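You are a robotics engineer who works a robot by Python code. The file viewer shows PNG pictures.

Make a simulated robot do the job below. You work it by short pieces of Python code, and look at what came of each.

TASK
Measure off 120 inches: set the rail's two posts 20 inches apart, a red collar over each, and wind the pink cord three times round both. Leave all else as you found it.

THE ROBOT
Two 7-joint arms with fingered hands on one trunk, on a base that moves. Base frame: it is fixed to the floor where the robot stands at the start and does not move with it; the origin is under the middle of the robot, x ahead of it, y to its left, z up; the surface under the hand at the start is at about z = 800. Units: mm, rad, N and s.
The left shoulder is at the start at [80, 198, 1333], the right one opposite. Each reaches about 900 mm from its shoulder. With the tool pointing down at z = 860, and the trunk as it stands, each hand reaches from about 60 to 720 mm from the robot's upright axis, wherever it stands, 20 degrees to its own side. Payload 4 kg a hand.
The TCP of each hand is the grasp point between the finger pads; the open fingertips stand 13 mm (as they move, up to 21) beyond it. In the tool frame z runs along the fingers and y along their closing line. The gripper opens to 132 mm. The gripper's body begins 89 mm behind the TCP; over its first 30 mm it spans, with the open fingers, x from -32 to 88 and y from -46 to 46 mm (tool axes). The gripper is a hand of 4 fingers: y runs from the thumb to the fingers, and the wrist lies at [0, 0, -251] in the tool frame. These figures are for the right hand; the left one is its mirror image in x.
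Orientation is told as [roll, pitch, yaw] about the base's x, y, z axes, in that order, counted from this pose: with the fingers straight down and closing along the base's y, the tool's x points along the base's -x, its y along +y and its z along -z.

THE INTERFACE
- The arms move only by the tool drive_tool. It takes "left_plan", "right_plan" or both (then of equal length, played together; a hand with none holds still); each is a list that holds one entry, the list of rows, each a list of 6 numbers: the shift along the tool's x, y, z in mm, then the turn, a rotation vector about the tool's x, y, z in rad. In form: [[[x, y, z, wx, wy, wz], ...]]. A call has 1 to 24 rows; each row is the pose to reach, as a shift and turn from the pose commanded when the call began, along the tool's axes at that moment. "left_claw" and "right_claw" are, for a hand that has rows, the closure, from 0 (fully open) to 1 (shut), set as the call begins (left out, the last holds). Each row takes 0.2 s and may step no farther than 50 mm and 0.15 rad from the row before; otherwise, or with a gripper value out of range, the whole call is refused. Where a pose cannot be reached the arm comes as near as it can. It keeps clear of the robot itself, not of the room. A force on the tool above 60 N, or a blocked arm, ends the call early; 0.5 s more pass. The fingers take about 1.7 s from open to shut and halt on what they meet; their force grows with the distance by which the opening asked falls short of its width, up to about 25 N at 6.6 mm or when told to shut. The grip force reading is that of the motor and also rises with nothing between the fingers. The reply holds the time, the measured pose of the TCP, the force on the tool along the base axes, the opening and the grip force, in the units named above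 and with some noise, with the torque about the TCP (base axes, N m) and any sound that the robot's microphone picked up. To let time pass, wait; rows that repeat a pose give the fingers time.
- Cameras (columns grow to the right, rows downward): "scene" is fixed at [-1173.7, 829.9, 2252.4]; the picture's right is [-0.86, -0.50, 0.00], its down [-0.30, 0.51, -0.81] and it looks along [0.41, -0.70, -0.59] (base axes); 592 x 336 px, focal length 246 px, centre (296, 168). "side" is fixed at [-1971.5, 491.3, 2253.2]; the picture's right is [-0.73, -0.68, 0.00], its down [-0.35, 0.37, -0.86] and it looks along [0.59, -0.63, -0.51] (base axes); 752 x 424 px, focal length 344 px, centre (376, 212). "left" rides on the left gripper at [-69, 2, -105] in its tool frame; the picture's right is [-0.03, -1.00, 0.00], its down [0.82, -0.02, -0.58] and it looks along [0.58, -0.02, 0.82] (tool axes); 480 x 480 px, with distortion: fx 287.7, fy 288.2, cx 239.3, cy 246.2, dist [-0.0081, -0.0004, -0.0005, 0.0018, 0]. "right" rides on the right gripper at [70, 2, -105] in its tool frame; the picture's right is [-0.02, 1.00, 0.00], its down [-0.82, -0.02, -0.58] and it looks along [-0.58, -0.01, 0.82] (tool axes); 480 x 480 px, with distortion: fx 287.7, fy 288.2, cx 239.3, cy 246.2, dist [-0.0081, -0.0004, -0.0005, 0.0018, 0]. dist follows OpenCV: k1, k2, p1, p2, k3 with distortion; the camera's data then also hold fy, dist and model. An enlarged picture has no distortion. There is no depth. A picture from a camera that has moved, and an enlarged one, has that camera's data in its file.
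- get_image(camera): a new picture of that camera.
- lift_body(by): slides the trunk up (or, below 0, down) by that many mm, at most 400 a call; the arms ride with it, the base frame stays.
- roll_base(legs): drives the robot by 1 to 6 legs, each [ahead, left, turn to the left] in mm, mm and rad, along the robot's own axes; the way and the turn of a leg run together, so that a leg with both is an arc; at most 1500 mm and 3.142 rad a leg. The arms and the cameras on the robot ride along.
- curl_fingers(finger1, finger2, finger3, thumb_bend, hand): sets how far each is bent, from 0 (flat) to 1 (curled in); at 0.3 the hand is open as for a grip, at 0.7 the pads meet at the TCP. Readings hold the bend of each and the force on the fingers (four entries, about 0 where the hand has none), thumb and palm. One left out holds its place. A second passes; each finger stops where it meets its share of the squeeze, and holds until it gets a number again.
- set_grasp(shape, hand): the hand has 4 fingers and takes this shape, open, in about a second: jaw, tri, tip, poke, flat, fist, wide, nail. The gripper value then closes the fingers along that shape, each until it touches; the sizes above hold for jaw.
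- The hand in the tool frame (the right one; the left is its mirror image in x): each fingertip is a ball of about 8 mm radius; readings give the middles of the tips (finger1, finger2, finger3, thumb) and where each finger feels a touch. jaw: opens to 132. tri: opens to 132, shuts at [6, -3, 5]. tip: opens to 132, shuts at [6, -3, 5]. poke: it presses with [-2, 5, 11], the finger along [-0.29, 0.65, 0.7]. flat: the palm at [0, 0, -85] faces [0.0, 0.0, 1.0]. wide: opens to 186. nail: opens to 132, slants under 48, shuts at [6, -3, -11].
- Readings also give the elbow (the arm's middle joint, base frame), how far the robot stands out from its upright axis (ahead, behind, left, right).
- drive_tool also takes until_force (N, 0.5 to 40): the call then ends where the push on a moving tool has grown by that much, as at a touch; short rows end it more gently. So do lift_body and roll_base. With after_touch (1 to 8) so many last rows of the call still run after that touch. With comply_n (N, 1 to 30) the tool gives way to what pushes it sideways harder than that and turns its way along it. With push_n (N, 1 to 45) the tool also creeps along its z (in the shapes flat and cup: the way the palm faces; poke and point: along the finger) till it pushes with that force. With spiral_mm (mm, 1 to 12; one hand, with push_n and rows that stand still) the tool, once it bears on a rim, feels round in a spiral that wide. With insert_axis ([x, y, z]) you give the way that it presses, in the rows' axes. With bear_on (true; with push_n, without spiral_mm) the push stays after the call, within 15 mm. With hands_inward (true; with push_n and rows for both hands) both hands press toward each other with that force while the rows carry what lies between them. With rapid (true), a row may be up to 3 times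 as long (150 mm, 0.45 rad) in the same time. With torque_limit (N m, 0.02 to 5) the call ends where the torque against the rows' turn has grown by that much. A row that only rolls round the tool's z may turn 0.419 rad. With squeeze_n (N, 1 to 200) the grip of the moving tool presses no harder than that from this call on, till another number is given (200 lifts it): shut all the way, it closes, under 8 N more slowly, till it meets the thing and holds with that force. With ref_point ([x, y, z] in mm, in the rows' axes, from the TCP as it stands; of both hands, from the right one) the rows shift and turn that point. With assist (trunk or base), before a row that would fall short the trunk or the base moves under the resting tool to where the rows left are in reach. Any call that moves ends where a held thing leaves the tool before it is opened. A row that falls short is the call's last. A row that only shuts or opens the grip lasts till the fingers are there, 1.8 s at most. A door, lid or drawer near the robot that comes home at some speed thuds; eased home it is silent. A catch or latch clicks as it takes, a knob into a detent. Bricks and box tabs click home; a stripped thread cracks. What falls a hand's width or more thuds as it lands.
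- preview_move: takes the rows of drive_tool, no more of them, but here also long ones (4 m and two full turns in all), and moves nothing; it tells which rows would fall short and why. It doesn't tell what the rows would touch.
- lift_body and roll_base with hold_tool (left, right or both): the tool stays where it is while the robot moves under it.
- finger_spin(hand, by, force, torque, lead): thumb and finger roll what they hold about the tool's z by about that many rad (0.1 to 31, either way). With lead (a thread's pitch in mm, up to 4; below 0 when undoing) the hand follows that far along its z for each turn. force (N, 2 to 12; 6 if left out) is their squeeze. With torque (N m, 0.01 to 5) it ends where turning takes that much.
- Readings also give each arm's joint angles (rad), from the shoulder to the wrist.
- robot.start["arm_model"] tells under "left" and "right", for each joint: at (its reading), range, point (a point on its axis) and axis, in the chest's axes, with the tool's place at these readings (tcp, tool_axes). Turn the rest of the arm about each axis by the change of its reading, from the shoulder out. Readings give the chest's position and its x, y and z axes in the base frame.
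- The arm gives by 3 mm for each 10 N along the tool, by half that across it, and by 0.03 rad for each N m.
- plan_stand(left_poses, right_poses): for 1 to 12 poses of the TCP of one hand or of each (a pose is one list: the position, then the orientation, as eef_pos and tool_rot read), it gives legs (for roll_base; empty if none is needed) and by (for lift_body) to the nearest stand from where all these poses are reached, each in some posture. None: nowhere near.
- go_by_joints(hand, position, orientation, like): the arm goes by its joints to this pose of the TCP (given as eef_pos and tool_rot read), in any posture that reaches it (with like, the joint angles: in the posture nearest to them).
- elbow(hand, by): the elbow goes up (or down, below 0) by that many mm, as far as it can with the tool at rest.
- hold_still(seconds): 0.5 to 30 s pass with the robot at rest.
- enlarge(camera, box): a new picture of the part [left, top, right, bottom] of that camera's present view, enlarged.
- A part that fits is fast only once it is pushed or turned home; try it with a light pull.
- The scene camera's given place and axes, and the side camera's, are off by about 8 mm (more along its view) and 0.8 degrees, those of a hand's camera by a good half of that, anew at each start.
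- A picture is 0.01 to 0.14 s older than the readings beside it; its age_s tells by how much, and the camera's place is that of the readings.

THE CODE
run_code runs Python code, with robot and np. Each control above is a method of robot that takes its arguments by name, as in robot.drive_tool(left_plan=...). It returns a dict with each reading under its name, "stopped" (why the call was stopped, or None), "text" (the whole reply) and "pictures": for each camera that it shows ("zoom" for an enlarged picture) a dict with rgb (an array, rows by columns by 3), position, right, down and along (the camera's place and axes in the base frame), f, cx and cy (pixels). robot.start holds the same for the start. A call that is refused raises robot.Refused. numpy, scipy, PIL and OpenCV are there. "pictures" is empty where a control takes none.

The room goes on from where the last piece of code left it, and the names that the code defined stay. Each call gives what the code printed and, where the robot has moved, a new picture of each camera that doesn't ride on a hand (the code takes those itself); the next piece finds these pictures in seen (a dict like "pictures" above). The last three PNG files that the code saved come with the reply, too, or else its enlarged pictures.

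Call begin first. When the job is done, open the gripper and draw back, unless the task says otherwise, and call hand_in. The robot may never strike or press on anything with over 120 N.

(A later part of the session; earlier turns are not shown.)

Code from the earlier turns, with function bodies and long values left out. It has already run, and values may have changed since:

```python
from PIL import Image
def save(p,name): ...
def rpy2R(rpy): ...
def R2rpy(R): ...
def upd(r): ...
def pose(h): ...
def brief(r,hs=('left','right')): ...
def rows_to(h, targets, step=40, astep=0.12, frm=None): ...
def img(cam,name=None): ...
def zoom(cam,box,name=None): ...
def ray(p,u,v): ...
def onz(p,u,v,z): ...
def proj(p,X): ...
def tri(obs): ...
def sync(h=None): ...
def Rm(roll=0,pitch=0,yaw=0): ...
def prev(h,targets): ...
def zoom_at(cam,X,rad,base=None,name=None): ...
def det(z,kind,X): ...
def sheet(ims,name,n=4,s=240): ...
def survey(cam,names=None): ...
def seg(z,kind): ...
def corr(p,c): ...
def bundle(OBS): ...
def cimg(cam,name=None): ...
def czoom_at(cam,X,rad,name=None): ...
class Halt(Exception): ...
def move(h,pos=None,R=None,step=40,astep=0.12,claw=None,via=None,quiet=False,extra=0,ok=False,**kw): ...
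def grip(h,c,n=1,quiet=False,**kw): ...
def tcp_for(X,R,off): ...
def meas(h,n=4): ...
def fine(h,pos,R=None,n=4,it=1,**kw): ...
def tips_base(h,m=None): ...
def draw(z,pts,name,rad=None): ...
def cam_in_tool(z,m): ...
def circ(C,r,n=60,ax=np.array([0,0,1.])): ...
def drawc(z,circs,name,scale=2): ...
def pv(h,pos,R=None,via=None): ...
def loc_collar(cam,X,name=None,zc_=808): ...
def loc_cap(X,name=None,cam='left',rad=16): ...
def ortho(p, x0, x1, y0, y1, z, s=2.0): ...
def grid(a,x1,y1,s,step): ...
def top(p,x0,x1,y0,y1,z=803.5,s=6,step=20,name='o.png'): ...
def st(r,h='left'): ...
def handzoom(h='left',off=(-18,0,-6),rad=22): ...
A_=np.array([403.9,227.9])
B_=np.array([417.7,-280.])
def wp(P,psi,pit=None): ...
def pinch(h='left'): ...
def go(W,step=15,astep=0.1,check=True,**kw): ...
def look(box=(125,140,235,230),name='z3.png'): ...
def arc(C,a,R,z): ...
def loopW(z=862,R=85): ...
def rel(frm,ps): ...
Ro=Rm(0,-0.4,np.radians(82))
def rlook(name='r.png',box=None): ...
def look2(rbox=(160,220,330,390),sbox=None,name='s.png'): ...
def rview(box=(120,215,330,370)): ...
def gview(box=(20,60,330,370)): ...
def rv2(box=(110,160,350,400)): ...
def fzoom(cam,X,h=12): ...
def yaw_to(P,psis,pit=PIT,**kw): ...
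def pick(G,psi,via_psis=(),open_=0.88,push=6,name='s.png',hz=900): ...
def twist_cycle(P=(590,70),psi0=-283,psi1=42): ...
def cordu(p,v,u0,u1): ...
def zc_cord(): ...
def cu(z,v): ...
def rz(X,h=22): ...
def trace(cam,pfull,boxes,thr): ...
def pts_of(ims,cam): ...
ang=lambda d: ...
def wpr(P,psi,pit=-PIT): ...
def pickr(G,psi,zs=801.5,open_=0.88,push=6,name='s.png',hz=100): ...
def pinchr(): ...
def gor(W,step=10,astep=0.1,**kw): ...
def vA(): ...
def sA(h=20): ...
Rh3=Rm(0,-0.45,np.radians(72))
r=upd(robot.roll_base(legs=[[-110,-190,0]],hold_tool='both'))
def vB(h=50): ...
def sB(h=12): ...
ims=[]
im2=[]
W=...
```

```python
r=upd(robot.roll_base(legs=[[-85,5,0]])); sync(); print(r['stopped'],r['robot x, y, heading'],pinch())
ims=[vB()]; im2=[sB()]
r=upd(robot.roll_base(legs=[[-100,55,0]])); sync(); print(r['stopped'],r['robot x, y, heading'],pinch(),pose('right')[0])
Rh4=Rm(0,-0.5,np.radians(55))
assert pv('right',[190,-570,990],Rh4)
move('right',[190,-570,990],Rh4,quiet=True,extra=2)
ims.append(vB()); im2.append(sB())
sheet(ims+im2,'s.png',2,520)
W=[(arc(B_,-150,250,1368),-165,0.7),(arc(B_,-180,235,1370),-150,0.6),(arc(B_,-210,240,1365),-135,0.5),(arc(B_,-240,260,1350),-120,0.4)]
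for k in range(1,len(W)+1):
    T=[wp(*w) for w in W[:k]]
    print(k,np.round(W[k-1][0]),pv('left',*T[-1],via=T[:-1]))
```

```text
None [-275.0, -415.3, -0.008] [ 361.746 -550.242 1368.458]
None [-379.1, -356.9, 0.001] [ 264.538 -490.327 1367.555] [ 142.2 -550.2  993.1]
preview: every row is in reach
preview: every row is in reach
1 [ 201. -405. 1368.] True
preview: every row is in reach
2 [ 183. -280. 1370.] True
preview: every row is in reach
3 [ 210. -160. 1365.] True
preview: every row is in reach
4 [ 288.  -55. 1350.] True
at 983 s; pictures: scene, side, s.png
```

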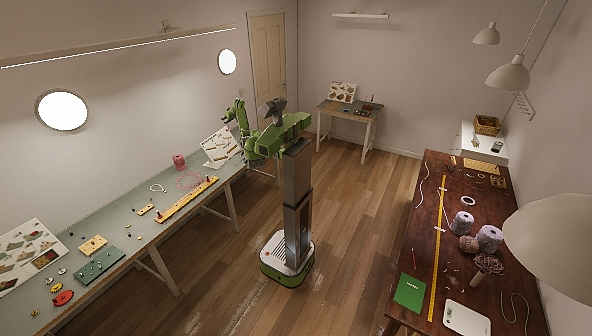

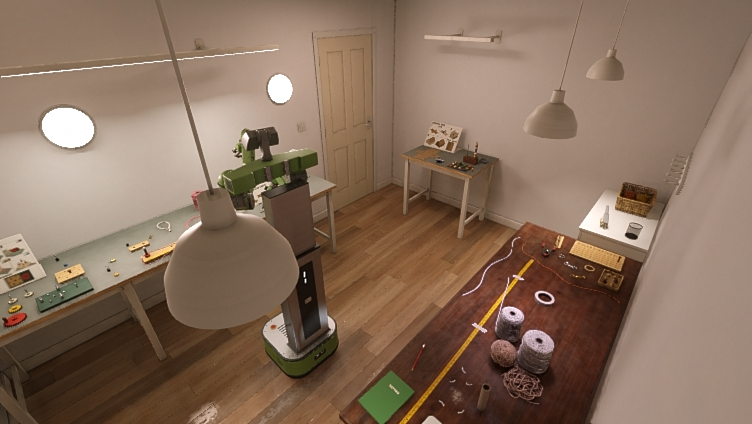

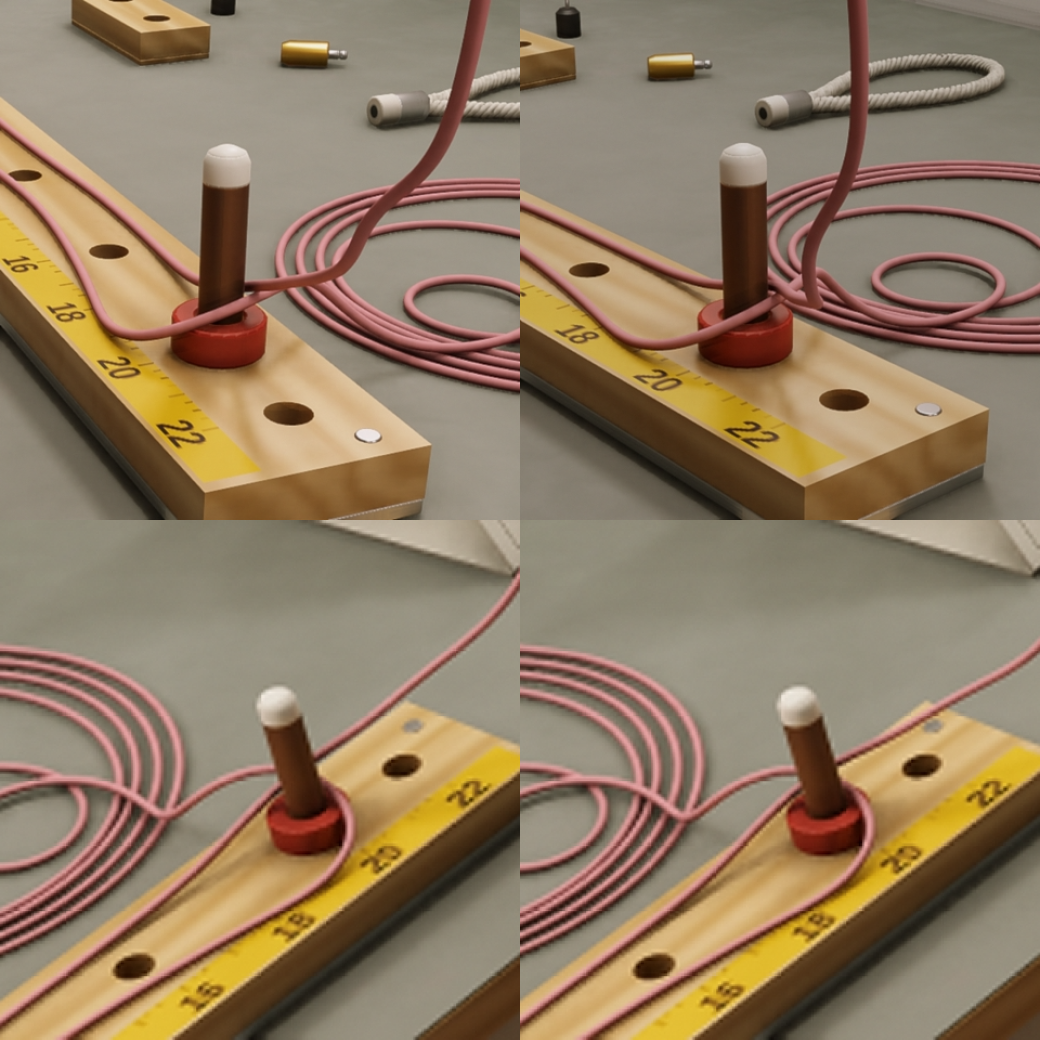

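```python
ims=[];im2=[]
W=[(arc(B_,-150,255,1350),-165,0.7),(arc(B_,-180,245,1338),-150,0.6),(arc(B_,-210,240,1325),-135,0.5)]
for w in W:
    go([w],step=10); ims.append(vB()); im2.append(sB())
sheet(ims+im2,'s.png',3,480)
```

```text
preview: every row is in reach
pinch [ 201.077 -408.9   1347.857] F [-0.34, -0.14, -0.43] [-0.3, -0.2, -0.5] gf 11.0 j [-0.679, 0.635, 1.218, 0.682, 0.501, -2.66, 0.066]
preview: left hand would fall short: row 1 (row 1: joint 3, 6 at its end (1 is at the shoulder); short by 5.0 mm and 0.017 rad; the last pose is in reach with the trunk moved by 50.0 mm; with assist the robot looks for a place from which the rows are in reach)
Traceback (most recent call last):
  File "code140", line 4, in <module>
    go([w],step=10); ims.append(vB()); im2.append(sB())
    ~~^^^^^^^^^^^^^
  File "code64", line 13, in go
    assert pv('left',T[-1][0],T[-1][1],via=T[:-1])
           ~~^^^^^^^^^^^^^^^^^^^^^^^^^^^^^^^^^^^^^
AssertionError
at 988 s; pictures: scene, side, 1463_zoom.png, 1465_zoom.png
```

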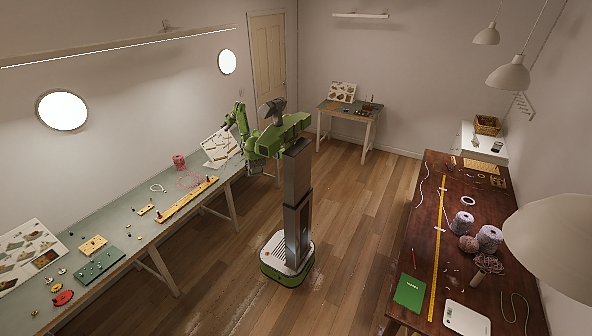

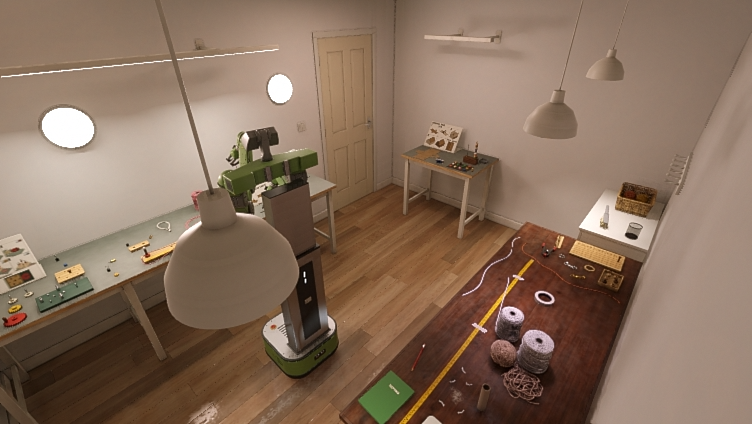

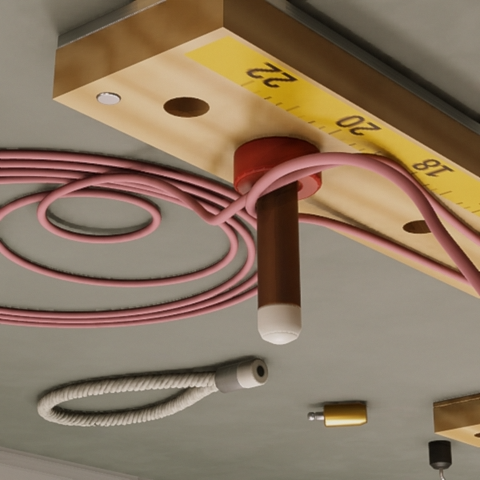

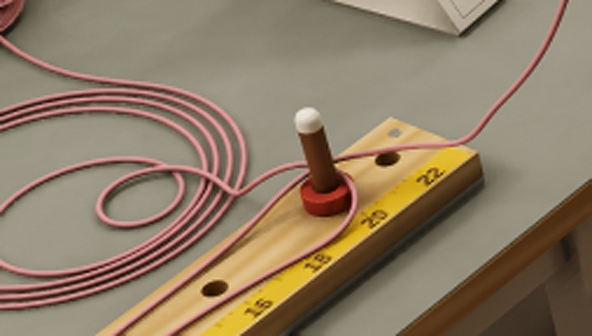

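```python
ims=[];im2=[]
W=[(arc(B_,-180,250,1352),-160,0.85),(arc(B_,-205,250,1345),-152,0.85),(arc(B_,-230,255,1332),-145,0.85)]
for w in W:
    T=wp(*w)
    if not pv('left',*T): break
    go([w],step=10,check=False); ims.append(vB(60)); im2.append(sB(14))
sheet(ims+im2,'s.png',3,480)
```

```text
preview: every row is in reach
pinch [ 171.013 -280.914 1350.161] F [-0.27, 0.08, 0.27] [-0.2, 0.4, -0.6] gf 10.9 j [-0.538, 0.185, 1.541, 0.986, 0.403, -2.639, -0.113]
preview: every row is in reach
pinch [ 195.678 -176.032 1343.095] F [0.35, -0.18, -0.48] [0.5, 0.5, -0.7] gf 11.5 j [-0.278, 0.15, 1.532, 1.03, 0.431, -2.555, -0.227]
preview: every row is in reach
pinch [ 256.955  -88.4   1329.831] F [0.17, 0.22, 0.08] [0.5, 0.8, -0.9] gf 11.1 j [-0.063, 0.361, 1.3, 0.949, 0.361, -2.344, -0.368]
at 999 s; pictures: scene, side, s.png
```

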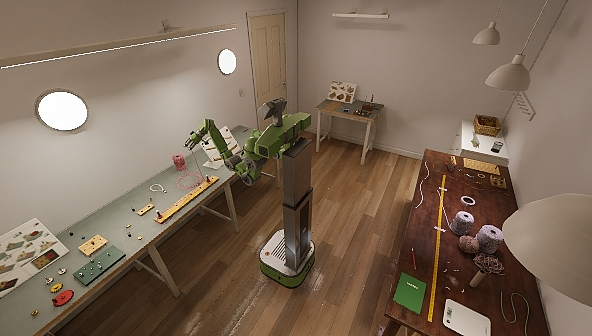

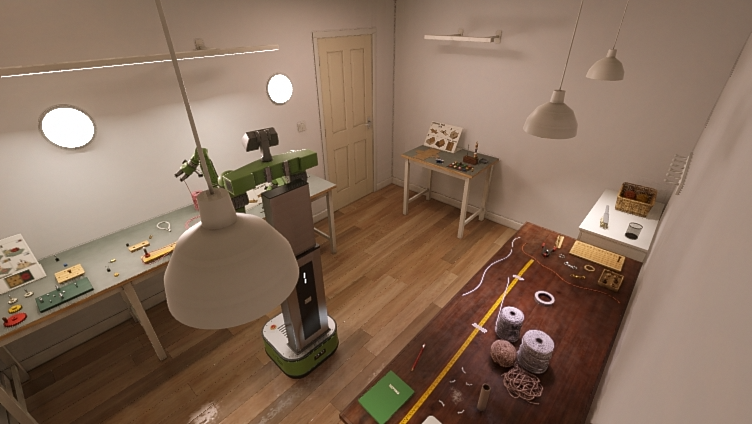

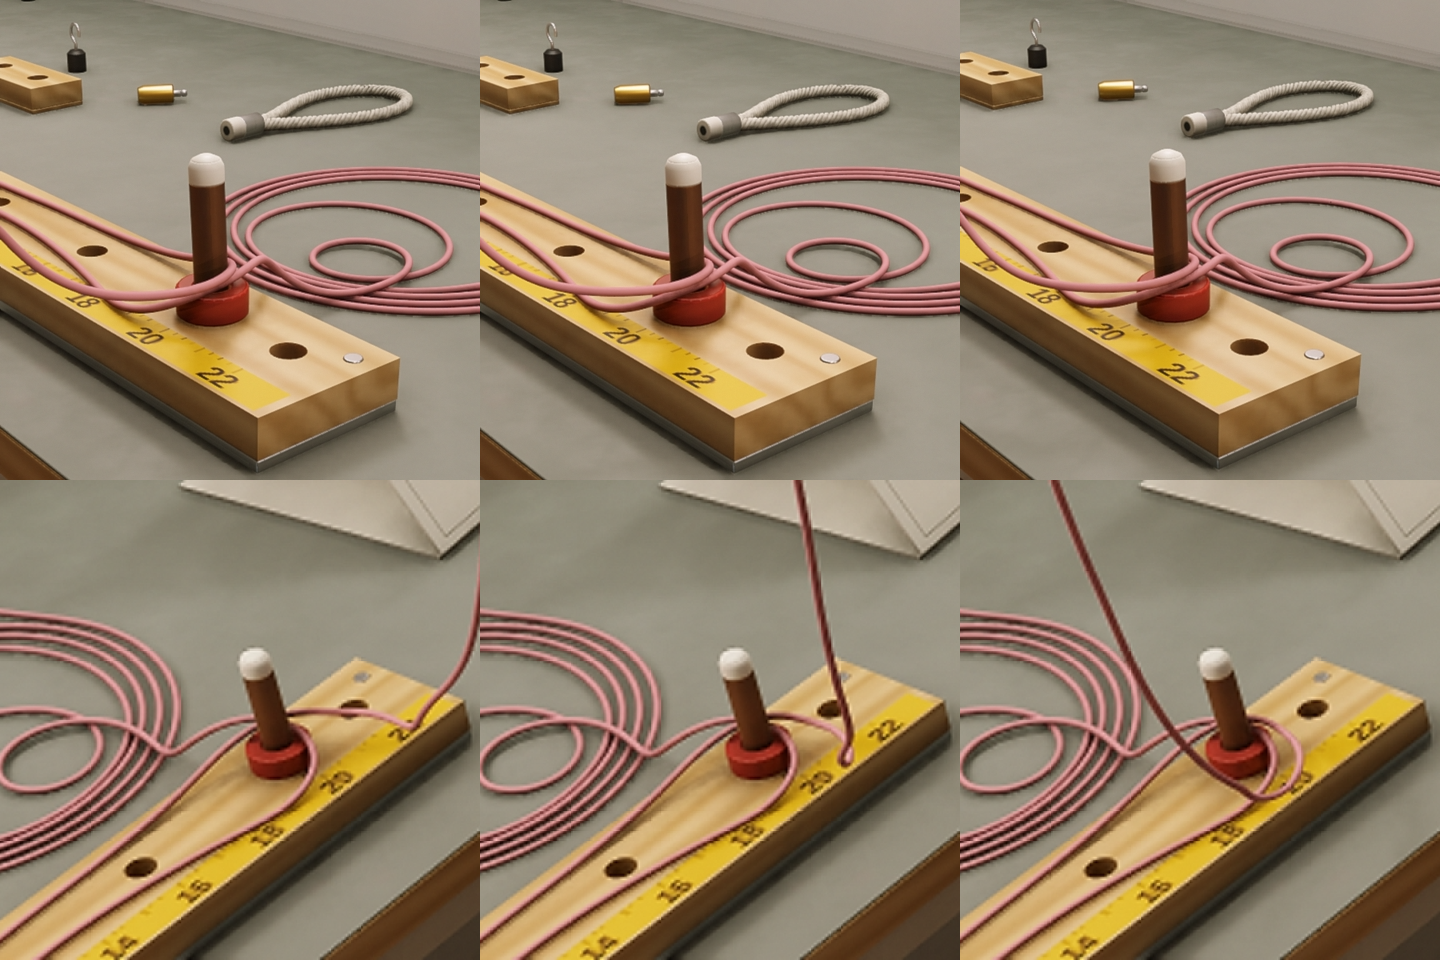

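```python
go([([310,-35,1305],-138,0.8)],step=10)
r=upd(robot.roll_base(legs=[[120,60,0]],hold_tool='both')); sync(); print(r['stopped'],r['robot x, y, heading'],pinch(),pose('right')[0])
ims=[]
go([([365,30,1240],-128,0.75),([382,75,1180],-120,0.7)],step=10); ims.append(rv2((110,150,350,390)))
Rh3=Rm(0,-0.45,np.radians(72))
assert pv('right',[300,-600,990],Rh3)
move('right',[300,-600,990],Rh3,quiet=True)
r=upd(robot.roll_base(legs=[[100,50,0]],hold_tool='both')); sync(); print(r['stopped'],r['robot x, y, heading'],pinch(),pose('right')[0])
go([([385,125,1095],-110,0.6)],step=10); ims.append(rv2((110,150,350,390)))
sheet(ims,'s.png',2,640)
zoom('scene',(130,150,230,230),'c.png')
```

```text
preview: every row is in reach
pinch [ 313.682  -36.791 1304.529] F [0.29, 0.06, 0.08] [-0.3, 0.1, 0.3] gf 11.0 j [0.028, 0.588, 1.075, 0.766, 0.255, -2.162, -0.374]
None [-259.2, -301.7, -0.008] [ 312.393  -38.482 1303.346] [ 191.  -570.9  989.5]
preview: every row is in reach
pinch [ 380.927   75.075 1180.905] F [0.14, -0.18, -0.09] [-0.3, -0.9, 0.4] gf 11.1 j [0.11, 0.323, 1.105, 0.817, 0.208, -2.175, -0.112]
preview: every row is in reach
None [-157.0, -249.1, -0.004] [ 380.22    75.482 1181.203] [ 298.5 -601.5  986.6]
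preview: every row is in reach
pinch [ 387.393  124.182 1094.94 ] F [-0.16, 0.11, 0.0] [0.7, 0.4, 0.3] gf 11.3 j [0.145, -0.105, 1.281, 0.988, 0.29, -2.286, 0.108]
at 1019 s; pictures: scene, side, s.png, c.png
```

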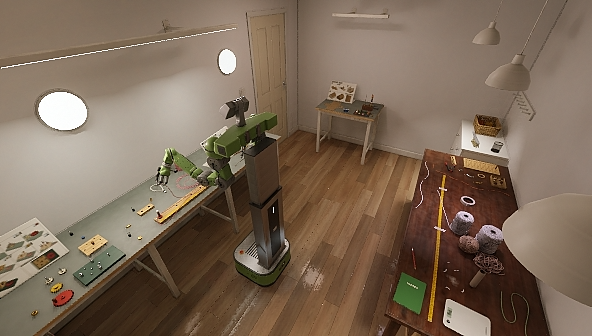

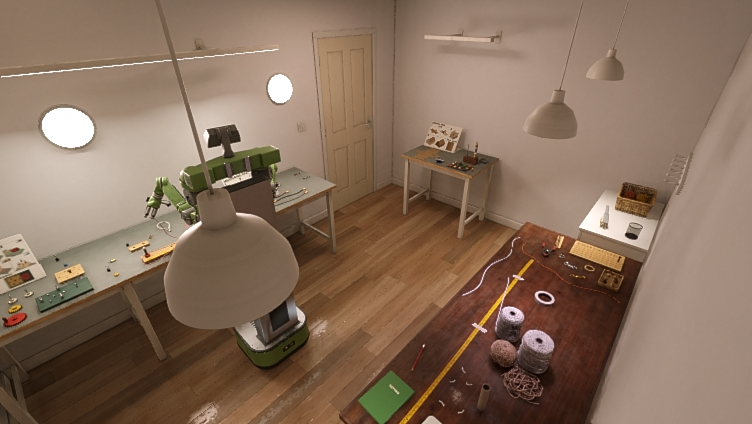

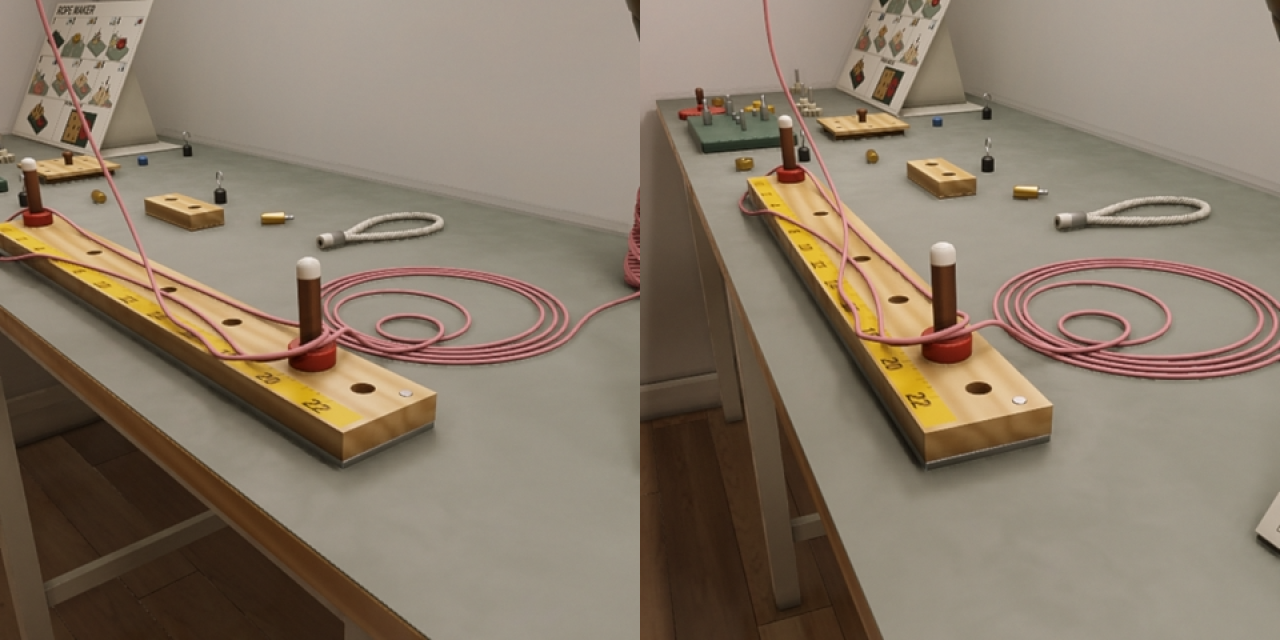

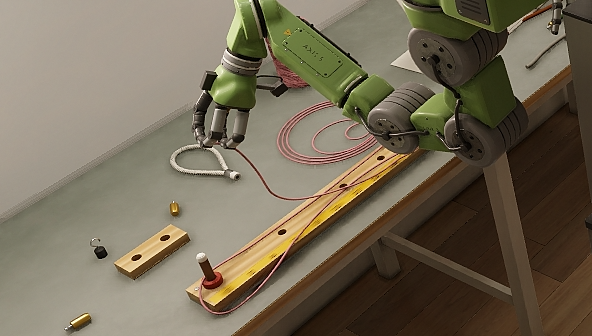

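```python
r=upd(robot.hold_still(seconds=0.5)); print(r['left_elbow'],r['right_elbow'],r['chest position'])
r=go([([380,165,1010],-100,0.45),([362,190,950],-92,0.3)],step=10); print(r['left_elbow'])
r=upd(robot.roll_base(legs=[[70,28,0]],hold_tool='both')); sync(); print(r['stopped'],r['robot x, y, heading'],pinch(),pose('right')[0],r['left_elbow'])
r=upd(robot.lift_body(by=-70,hold_tool='both')); sync(); print(r['stopped'],r['chest position'],pinch(),pose('right')[0],r['left_elbow'],r['left_joint angles'],r['right_joint angles'])
assert pv('right',[390,-590,965],Ro)
move('right',[390,-590,965],Ro,quiet=True,extra=2)
Image.fromarray(rv2((110,160,350,400))).resize((800,800)).save('s.png')
zoom('scene',(130,150,230,230),'c.png')
```

```text
[70.3, -30.0, 1166.4] [20.2, -523.2, 1171.6] [-154.6, -251.0, 1365.7]
preview: every row is in reach
pinch [362.388 191.201 949.473] F [0.14, 0.15, -0.6] [-0.2, -0.5, -0.2] gf 10.7 j [0.405, 0.037, 1.049, 0.73, 0.424, -2.072, 0.213]
[79.4, 11.5, 1150.3]
None [-88.2, -222.2, -0.002] [361.445 191.307 950.871] [ 298.1 -600.3  988.1] [83.3, 12.3, 1128.6]
None [-84.9, -223.2, 1343.2] [362.145 189.807 949.871] [ 298.6 -600.5  988. ] [89.5, 14.3, 1113.8] [0.41, -0.321, 1.258, 1.007, 0.536, -2.267, 0.291] [0.808, -0.476, 1.632, 0.716, 1.728, -2.843, -2.187]
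preview: every row is in reach
at 1028 s; pictures: scene, side, s.png, c.png
```

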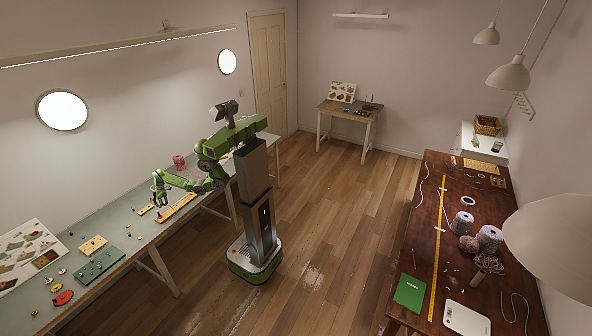

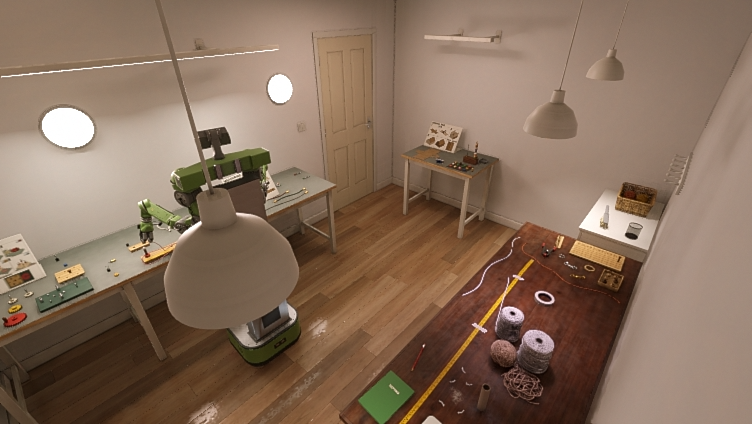

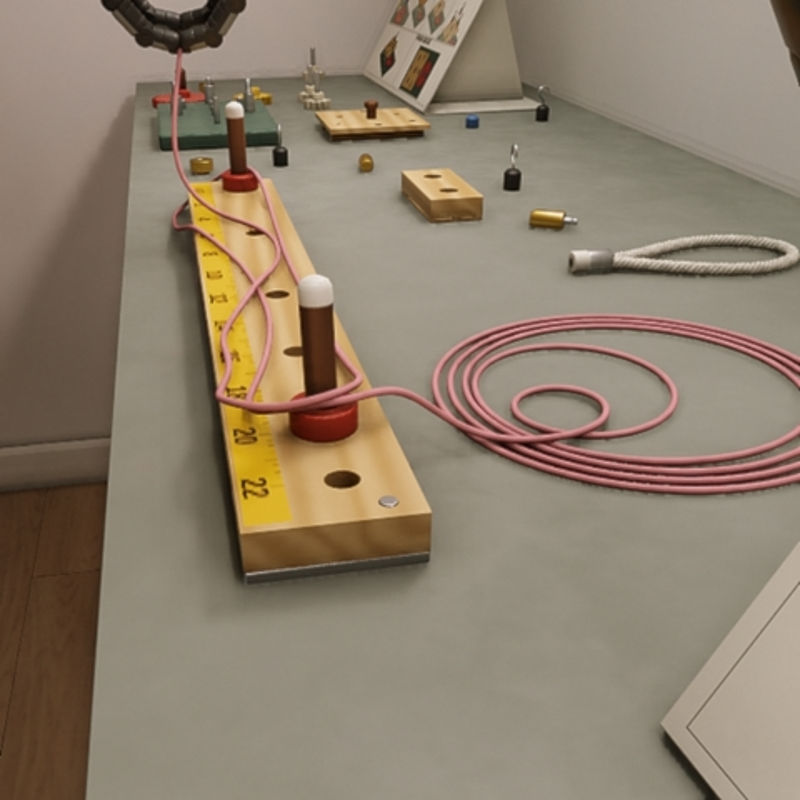

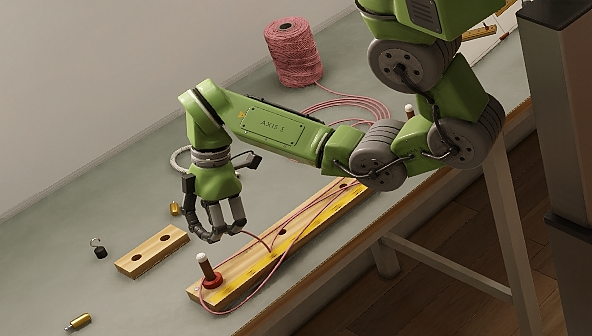

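```python
ims=[];im2=[]
go([([338,200,905],-88,0.2),(arc(A_,180,82,872),-85),(arc(A_,150,82,868),-85)],step=10); ims.append(vA()); im2.append(sA(14))
go([(arc(A_,120,82,866),-85),(arc(A_,90,82,866),-90)],step=10); ims.append(vA()); im2.append(sA(14))
go([(arc(A_,55,82,866),-110),(arc(A_,25,82,866),-140)],step=10); ims.append(vA()); im2.append(sA(14))
sheet(ims+im2,'s.png',3,480)
Image.fromarray(rv2((110,160,350,400))).resize((700,700)).save('t.png')
```

```text
preview: every row is in reach
pinch [334.261 270.039 868.368] F [0.41, 0.18, -0.3] [-0.1, -0.7, 0.4] gf 11.8 j [0.677, -0.133, 1.018, 0.85, 0.541, -2.018, 0.063]
preview: every row is in reach
pinch [403.637 310.441 865.974] F [0.54, -0.03, -0.44] [-0.1, 0.4, 0.1] gf 10.8 j [0.656, 0.284, 0.754, 0.597, 0.464, -1.862, -0.066]
preview: every row is in reach
pinch [478.795 263.452 867.011] F [-0.27, -0.01, -0.38] [0.1, -0.3, -0.2] gf 11.1 j [0.531, 0.445, 0.585, 0.579, 0.508, -1.74, -0.859]
at 1038 s; pictures: scene, side, s.png, t.png
```

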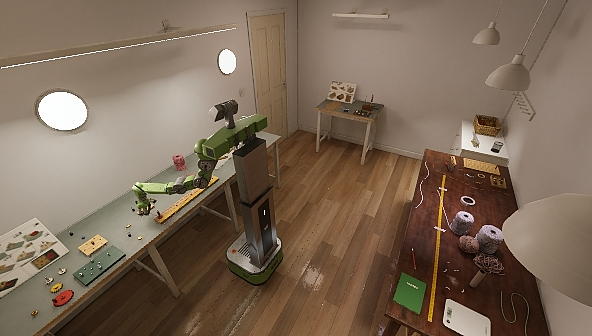

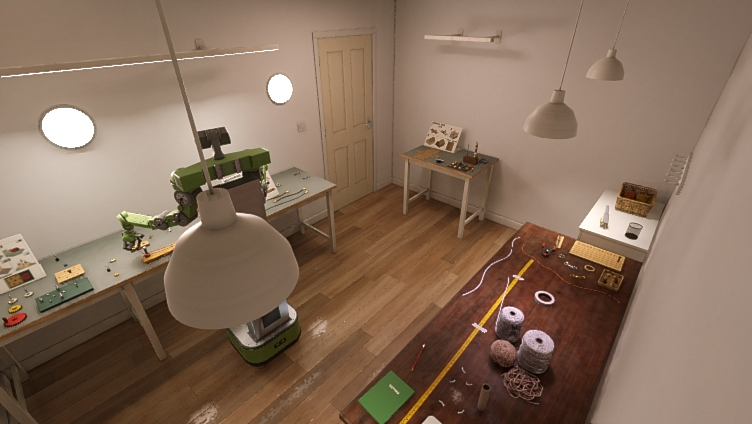

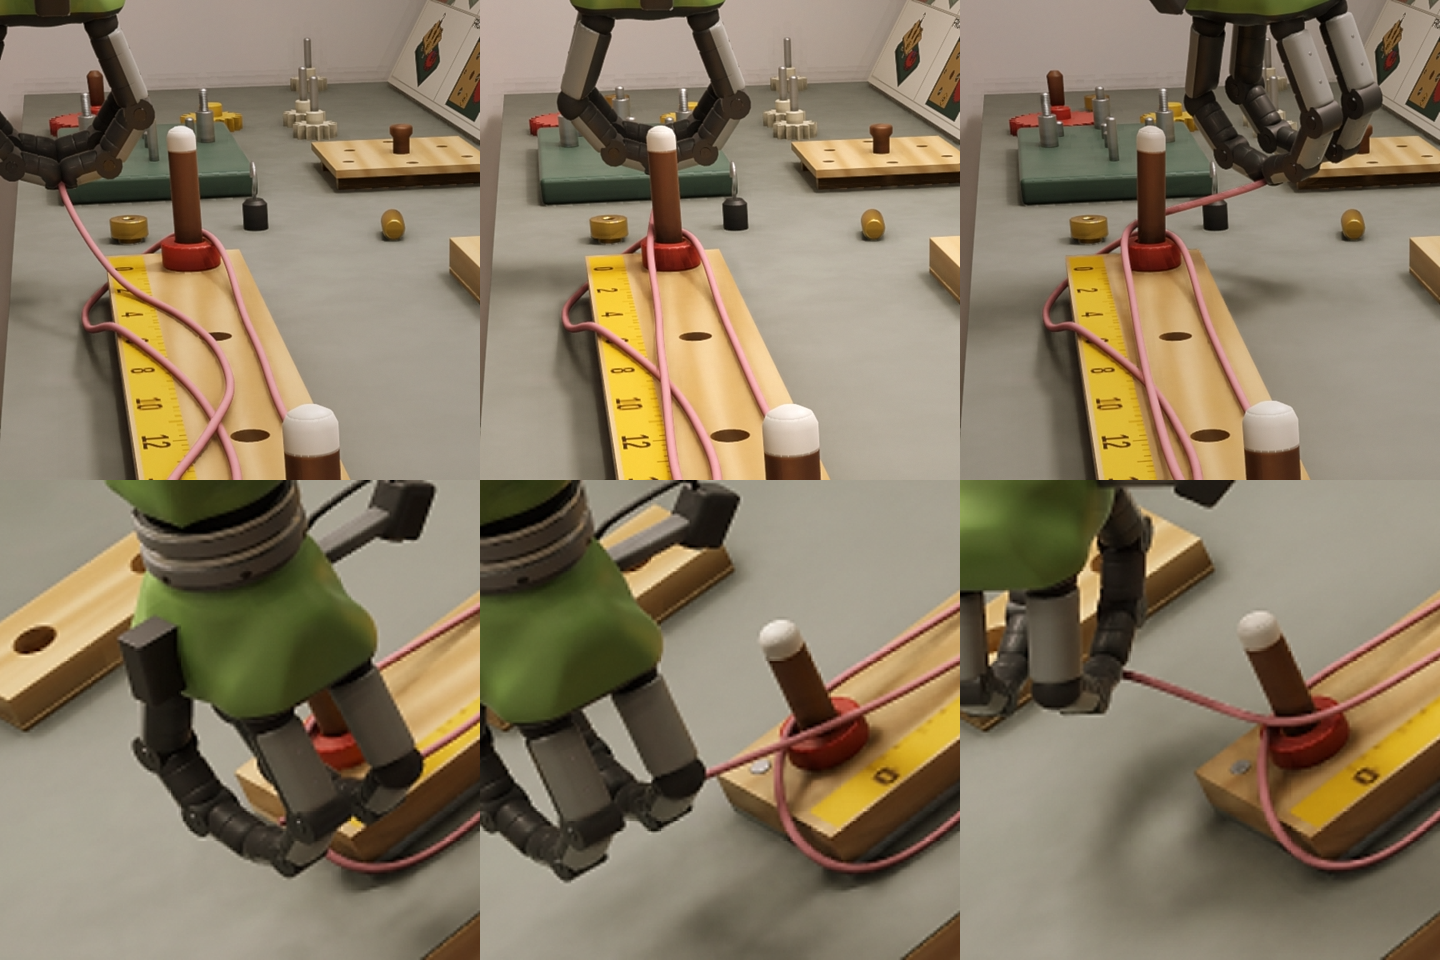

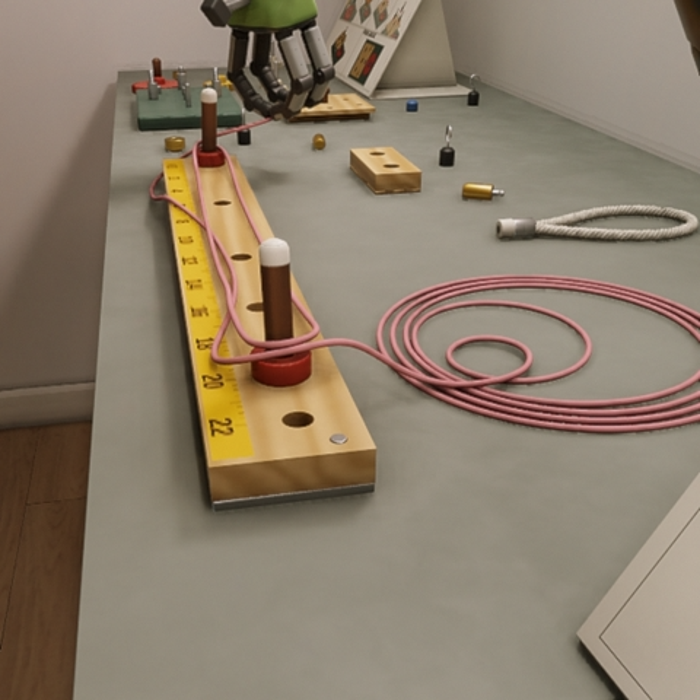

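```python
ims=[];im2=[]
def stage(W,step=8,**kw):
    go(W,step=step,**kw); ims.append(rv2((130,180,320,370))); im2.append(sA(14))
stage([(arc(A_,0,84,864),-165),([484,185,860],-190)])
stage([([478,145,858],-208)])
stage([([468,90,856],-228)])
sheet(ims+im2,'s.png',3,500)
```

```text
preview: every row is in reach
pinch [483.126 185.719 860.489] F [0.29, -0.18, -0.3] [-0.2, 0.0, 0.6] gf 10.7 j [0.429, 0.293, 0.639, 0.737, 0.682, -1.861, -1.576]
preview: every row is in reach
pinch [477.099 144.792 858.287] F [0.21, -0.23, 0.17] [0.0, 1.0, -0.1] gf 11.0 j [0.37, 0.209, 0.677, 0.822, 0.757, -1.951, -1.782]
preview: every row is in reach
pinch [468.414  89.681 857.113] F [-0.36, 0.44, 0.12] [-1.0, -0.3, 0.3] gf 11.0 j [0.279, 0.113, 0.726, 0.892, 0.831, -2.044, -1.983]
at 1045 s; pictures: scene, side, s.png
```

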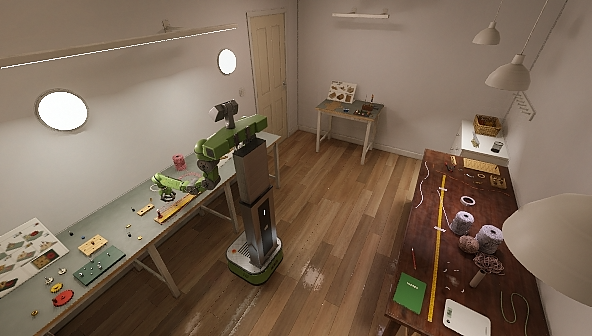

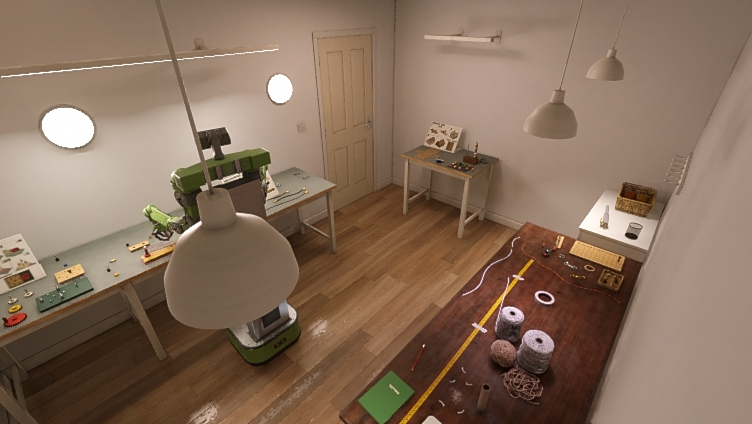

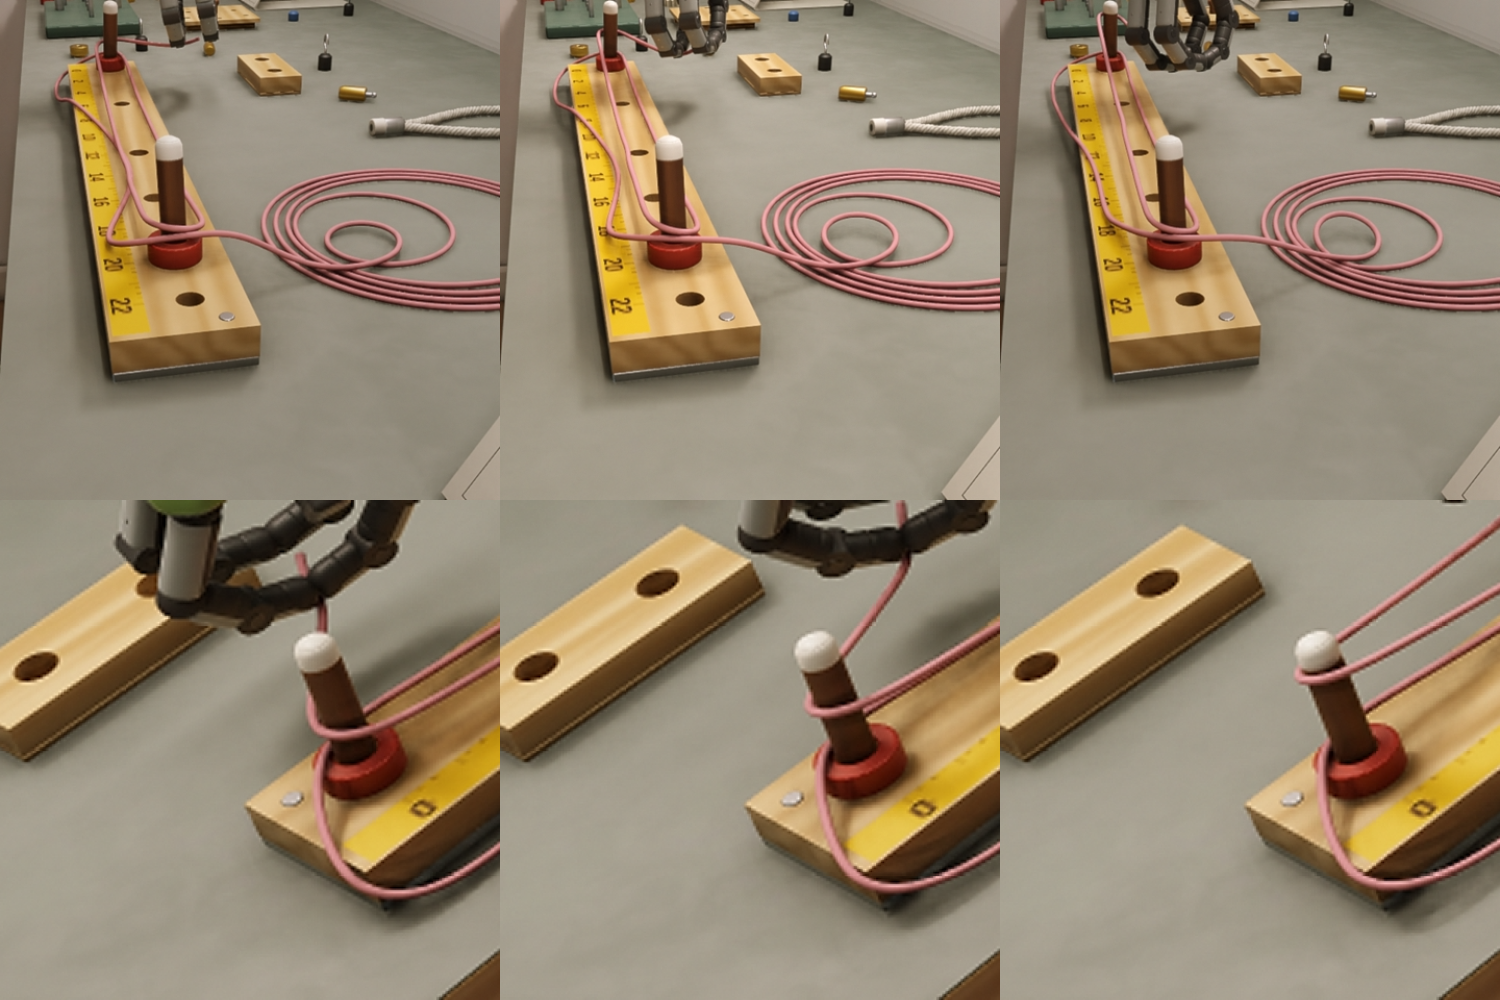

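```python
p=cimg('right'); u,v=proj(p,[410,220,860]); 
a=zoom('right',[u-22,v-22,u+22,v+22])['rgb'][::-1,::-1].copy()
b=fzoom('scene',[404,228,865],6)
seen['side']=robot.get_image(camera='side')['pictures']['side']
c=fzoom('side',[404,228,865],8)
d=rv2((150,190,300,340))
sheet([a,b,c,d],'s.png',2,620)
r=robot.hold_still(seconds=2); print(r['left_mean force'])
```

```text
[-0.04, 0.16, 0.11]
at 1048 s; pictures: scene, side, s.png
```

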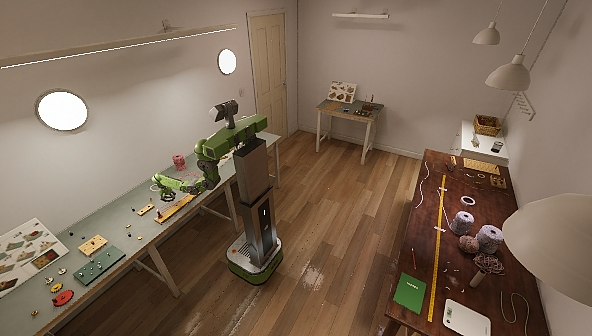

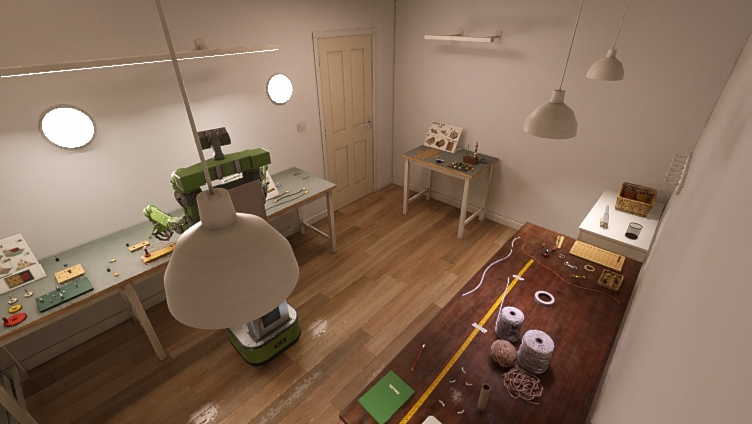

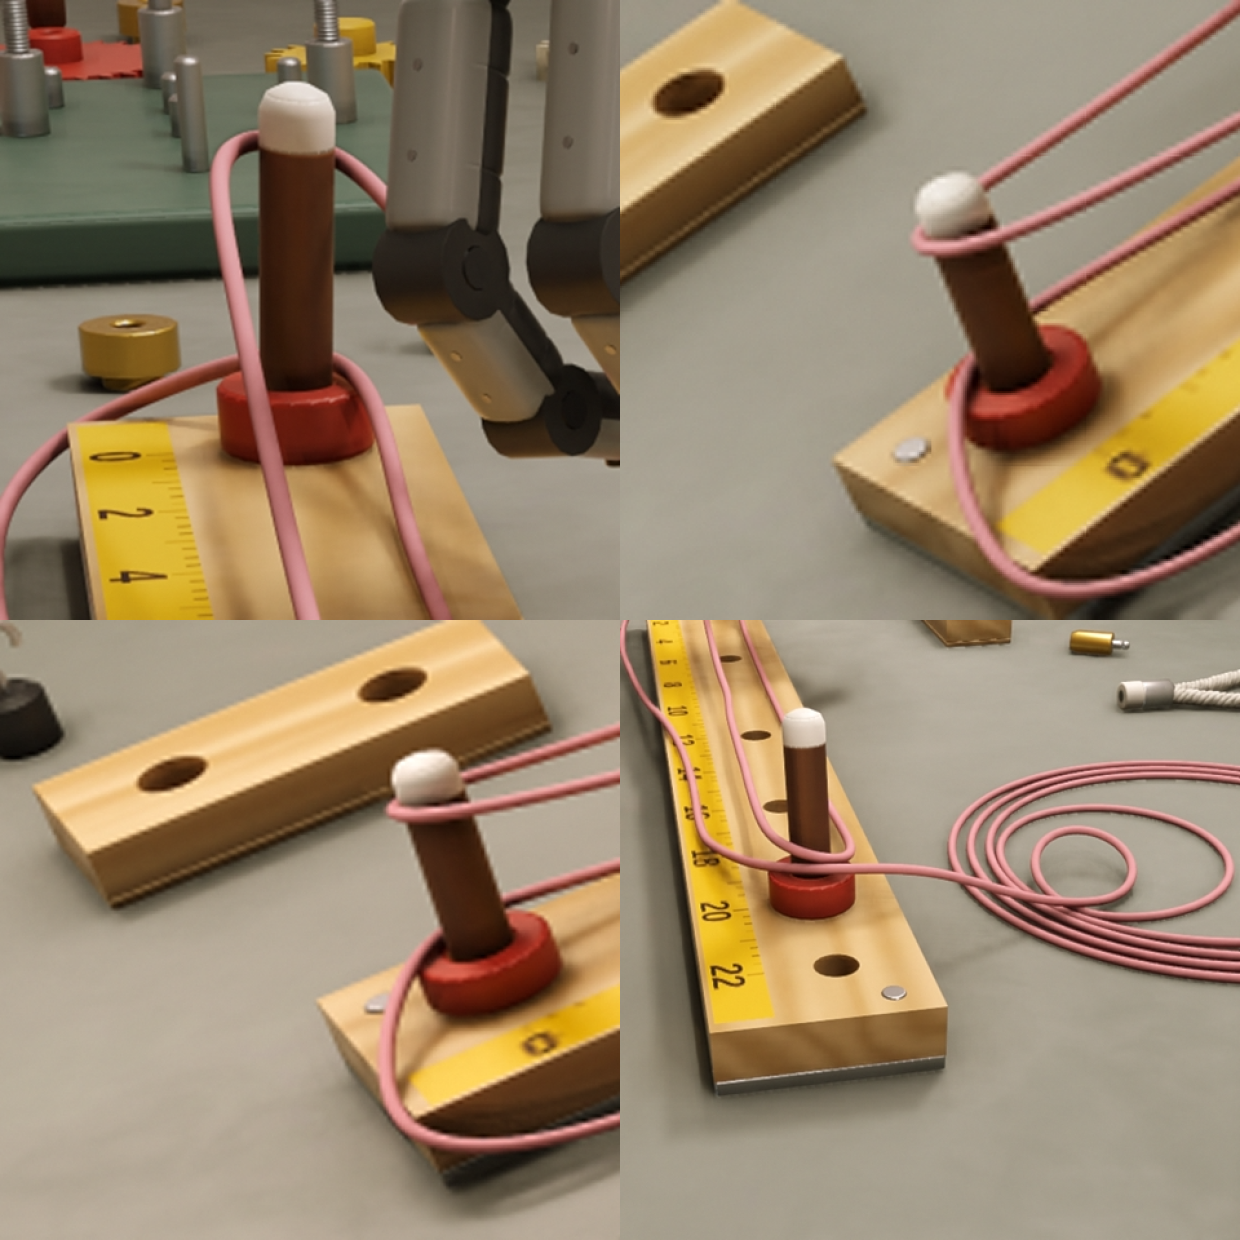

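```python
def vA2(h=24):
    p=cimg('right'); u,v=proj(p,[415,220,860])
    return zoom('right',[u-h,v-h,u+h,v+h])['rgb'][::-1,::-1].copy()
ims=[];im2=[]
def stage2(W,step=5,**kw):
    go(W,step=step,**kw); ims.append(vA2()); im2.append(sA(10))
stage2([([492,112,850],-228),([494,115,818],-228)])
stage2([([494,90,816],-232)])
stage2([([494,60,816],-236)])
sheet(ims+im2,'s.png',3,480)
```

```text
preview: every row is in reach
pinch [492.383 114.559 818.013] F [0.37, 0.44, -0.07] [-0.4, -0.8, 0.4] gf 11.3 j [0.312, 0.321, 0.517, 0.745, 0.73, -1.841, -2.14]
preview: every row is in reach
pinch [492.885  89.946 816.189] F [0.17, 0.22, 0.05] [0.4, -0.1, -0.1] gf 10.8 j [0.265, 0.284, 0.536, 0.771, 0.733, -1.85, -2.154]
preview: every row is in reach
pinch [493.231  59.423 815.461] F [-0.05, 0.13, 0.13] [-0.9, 0.8, 0.2] gf 11.3 j [0.209, 0.257, 0.555, 0.789, 0.745, -1.868, -2.159]
at 1055 s; pictures: scene, side, s.png
```

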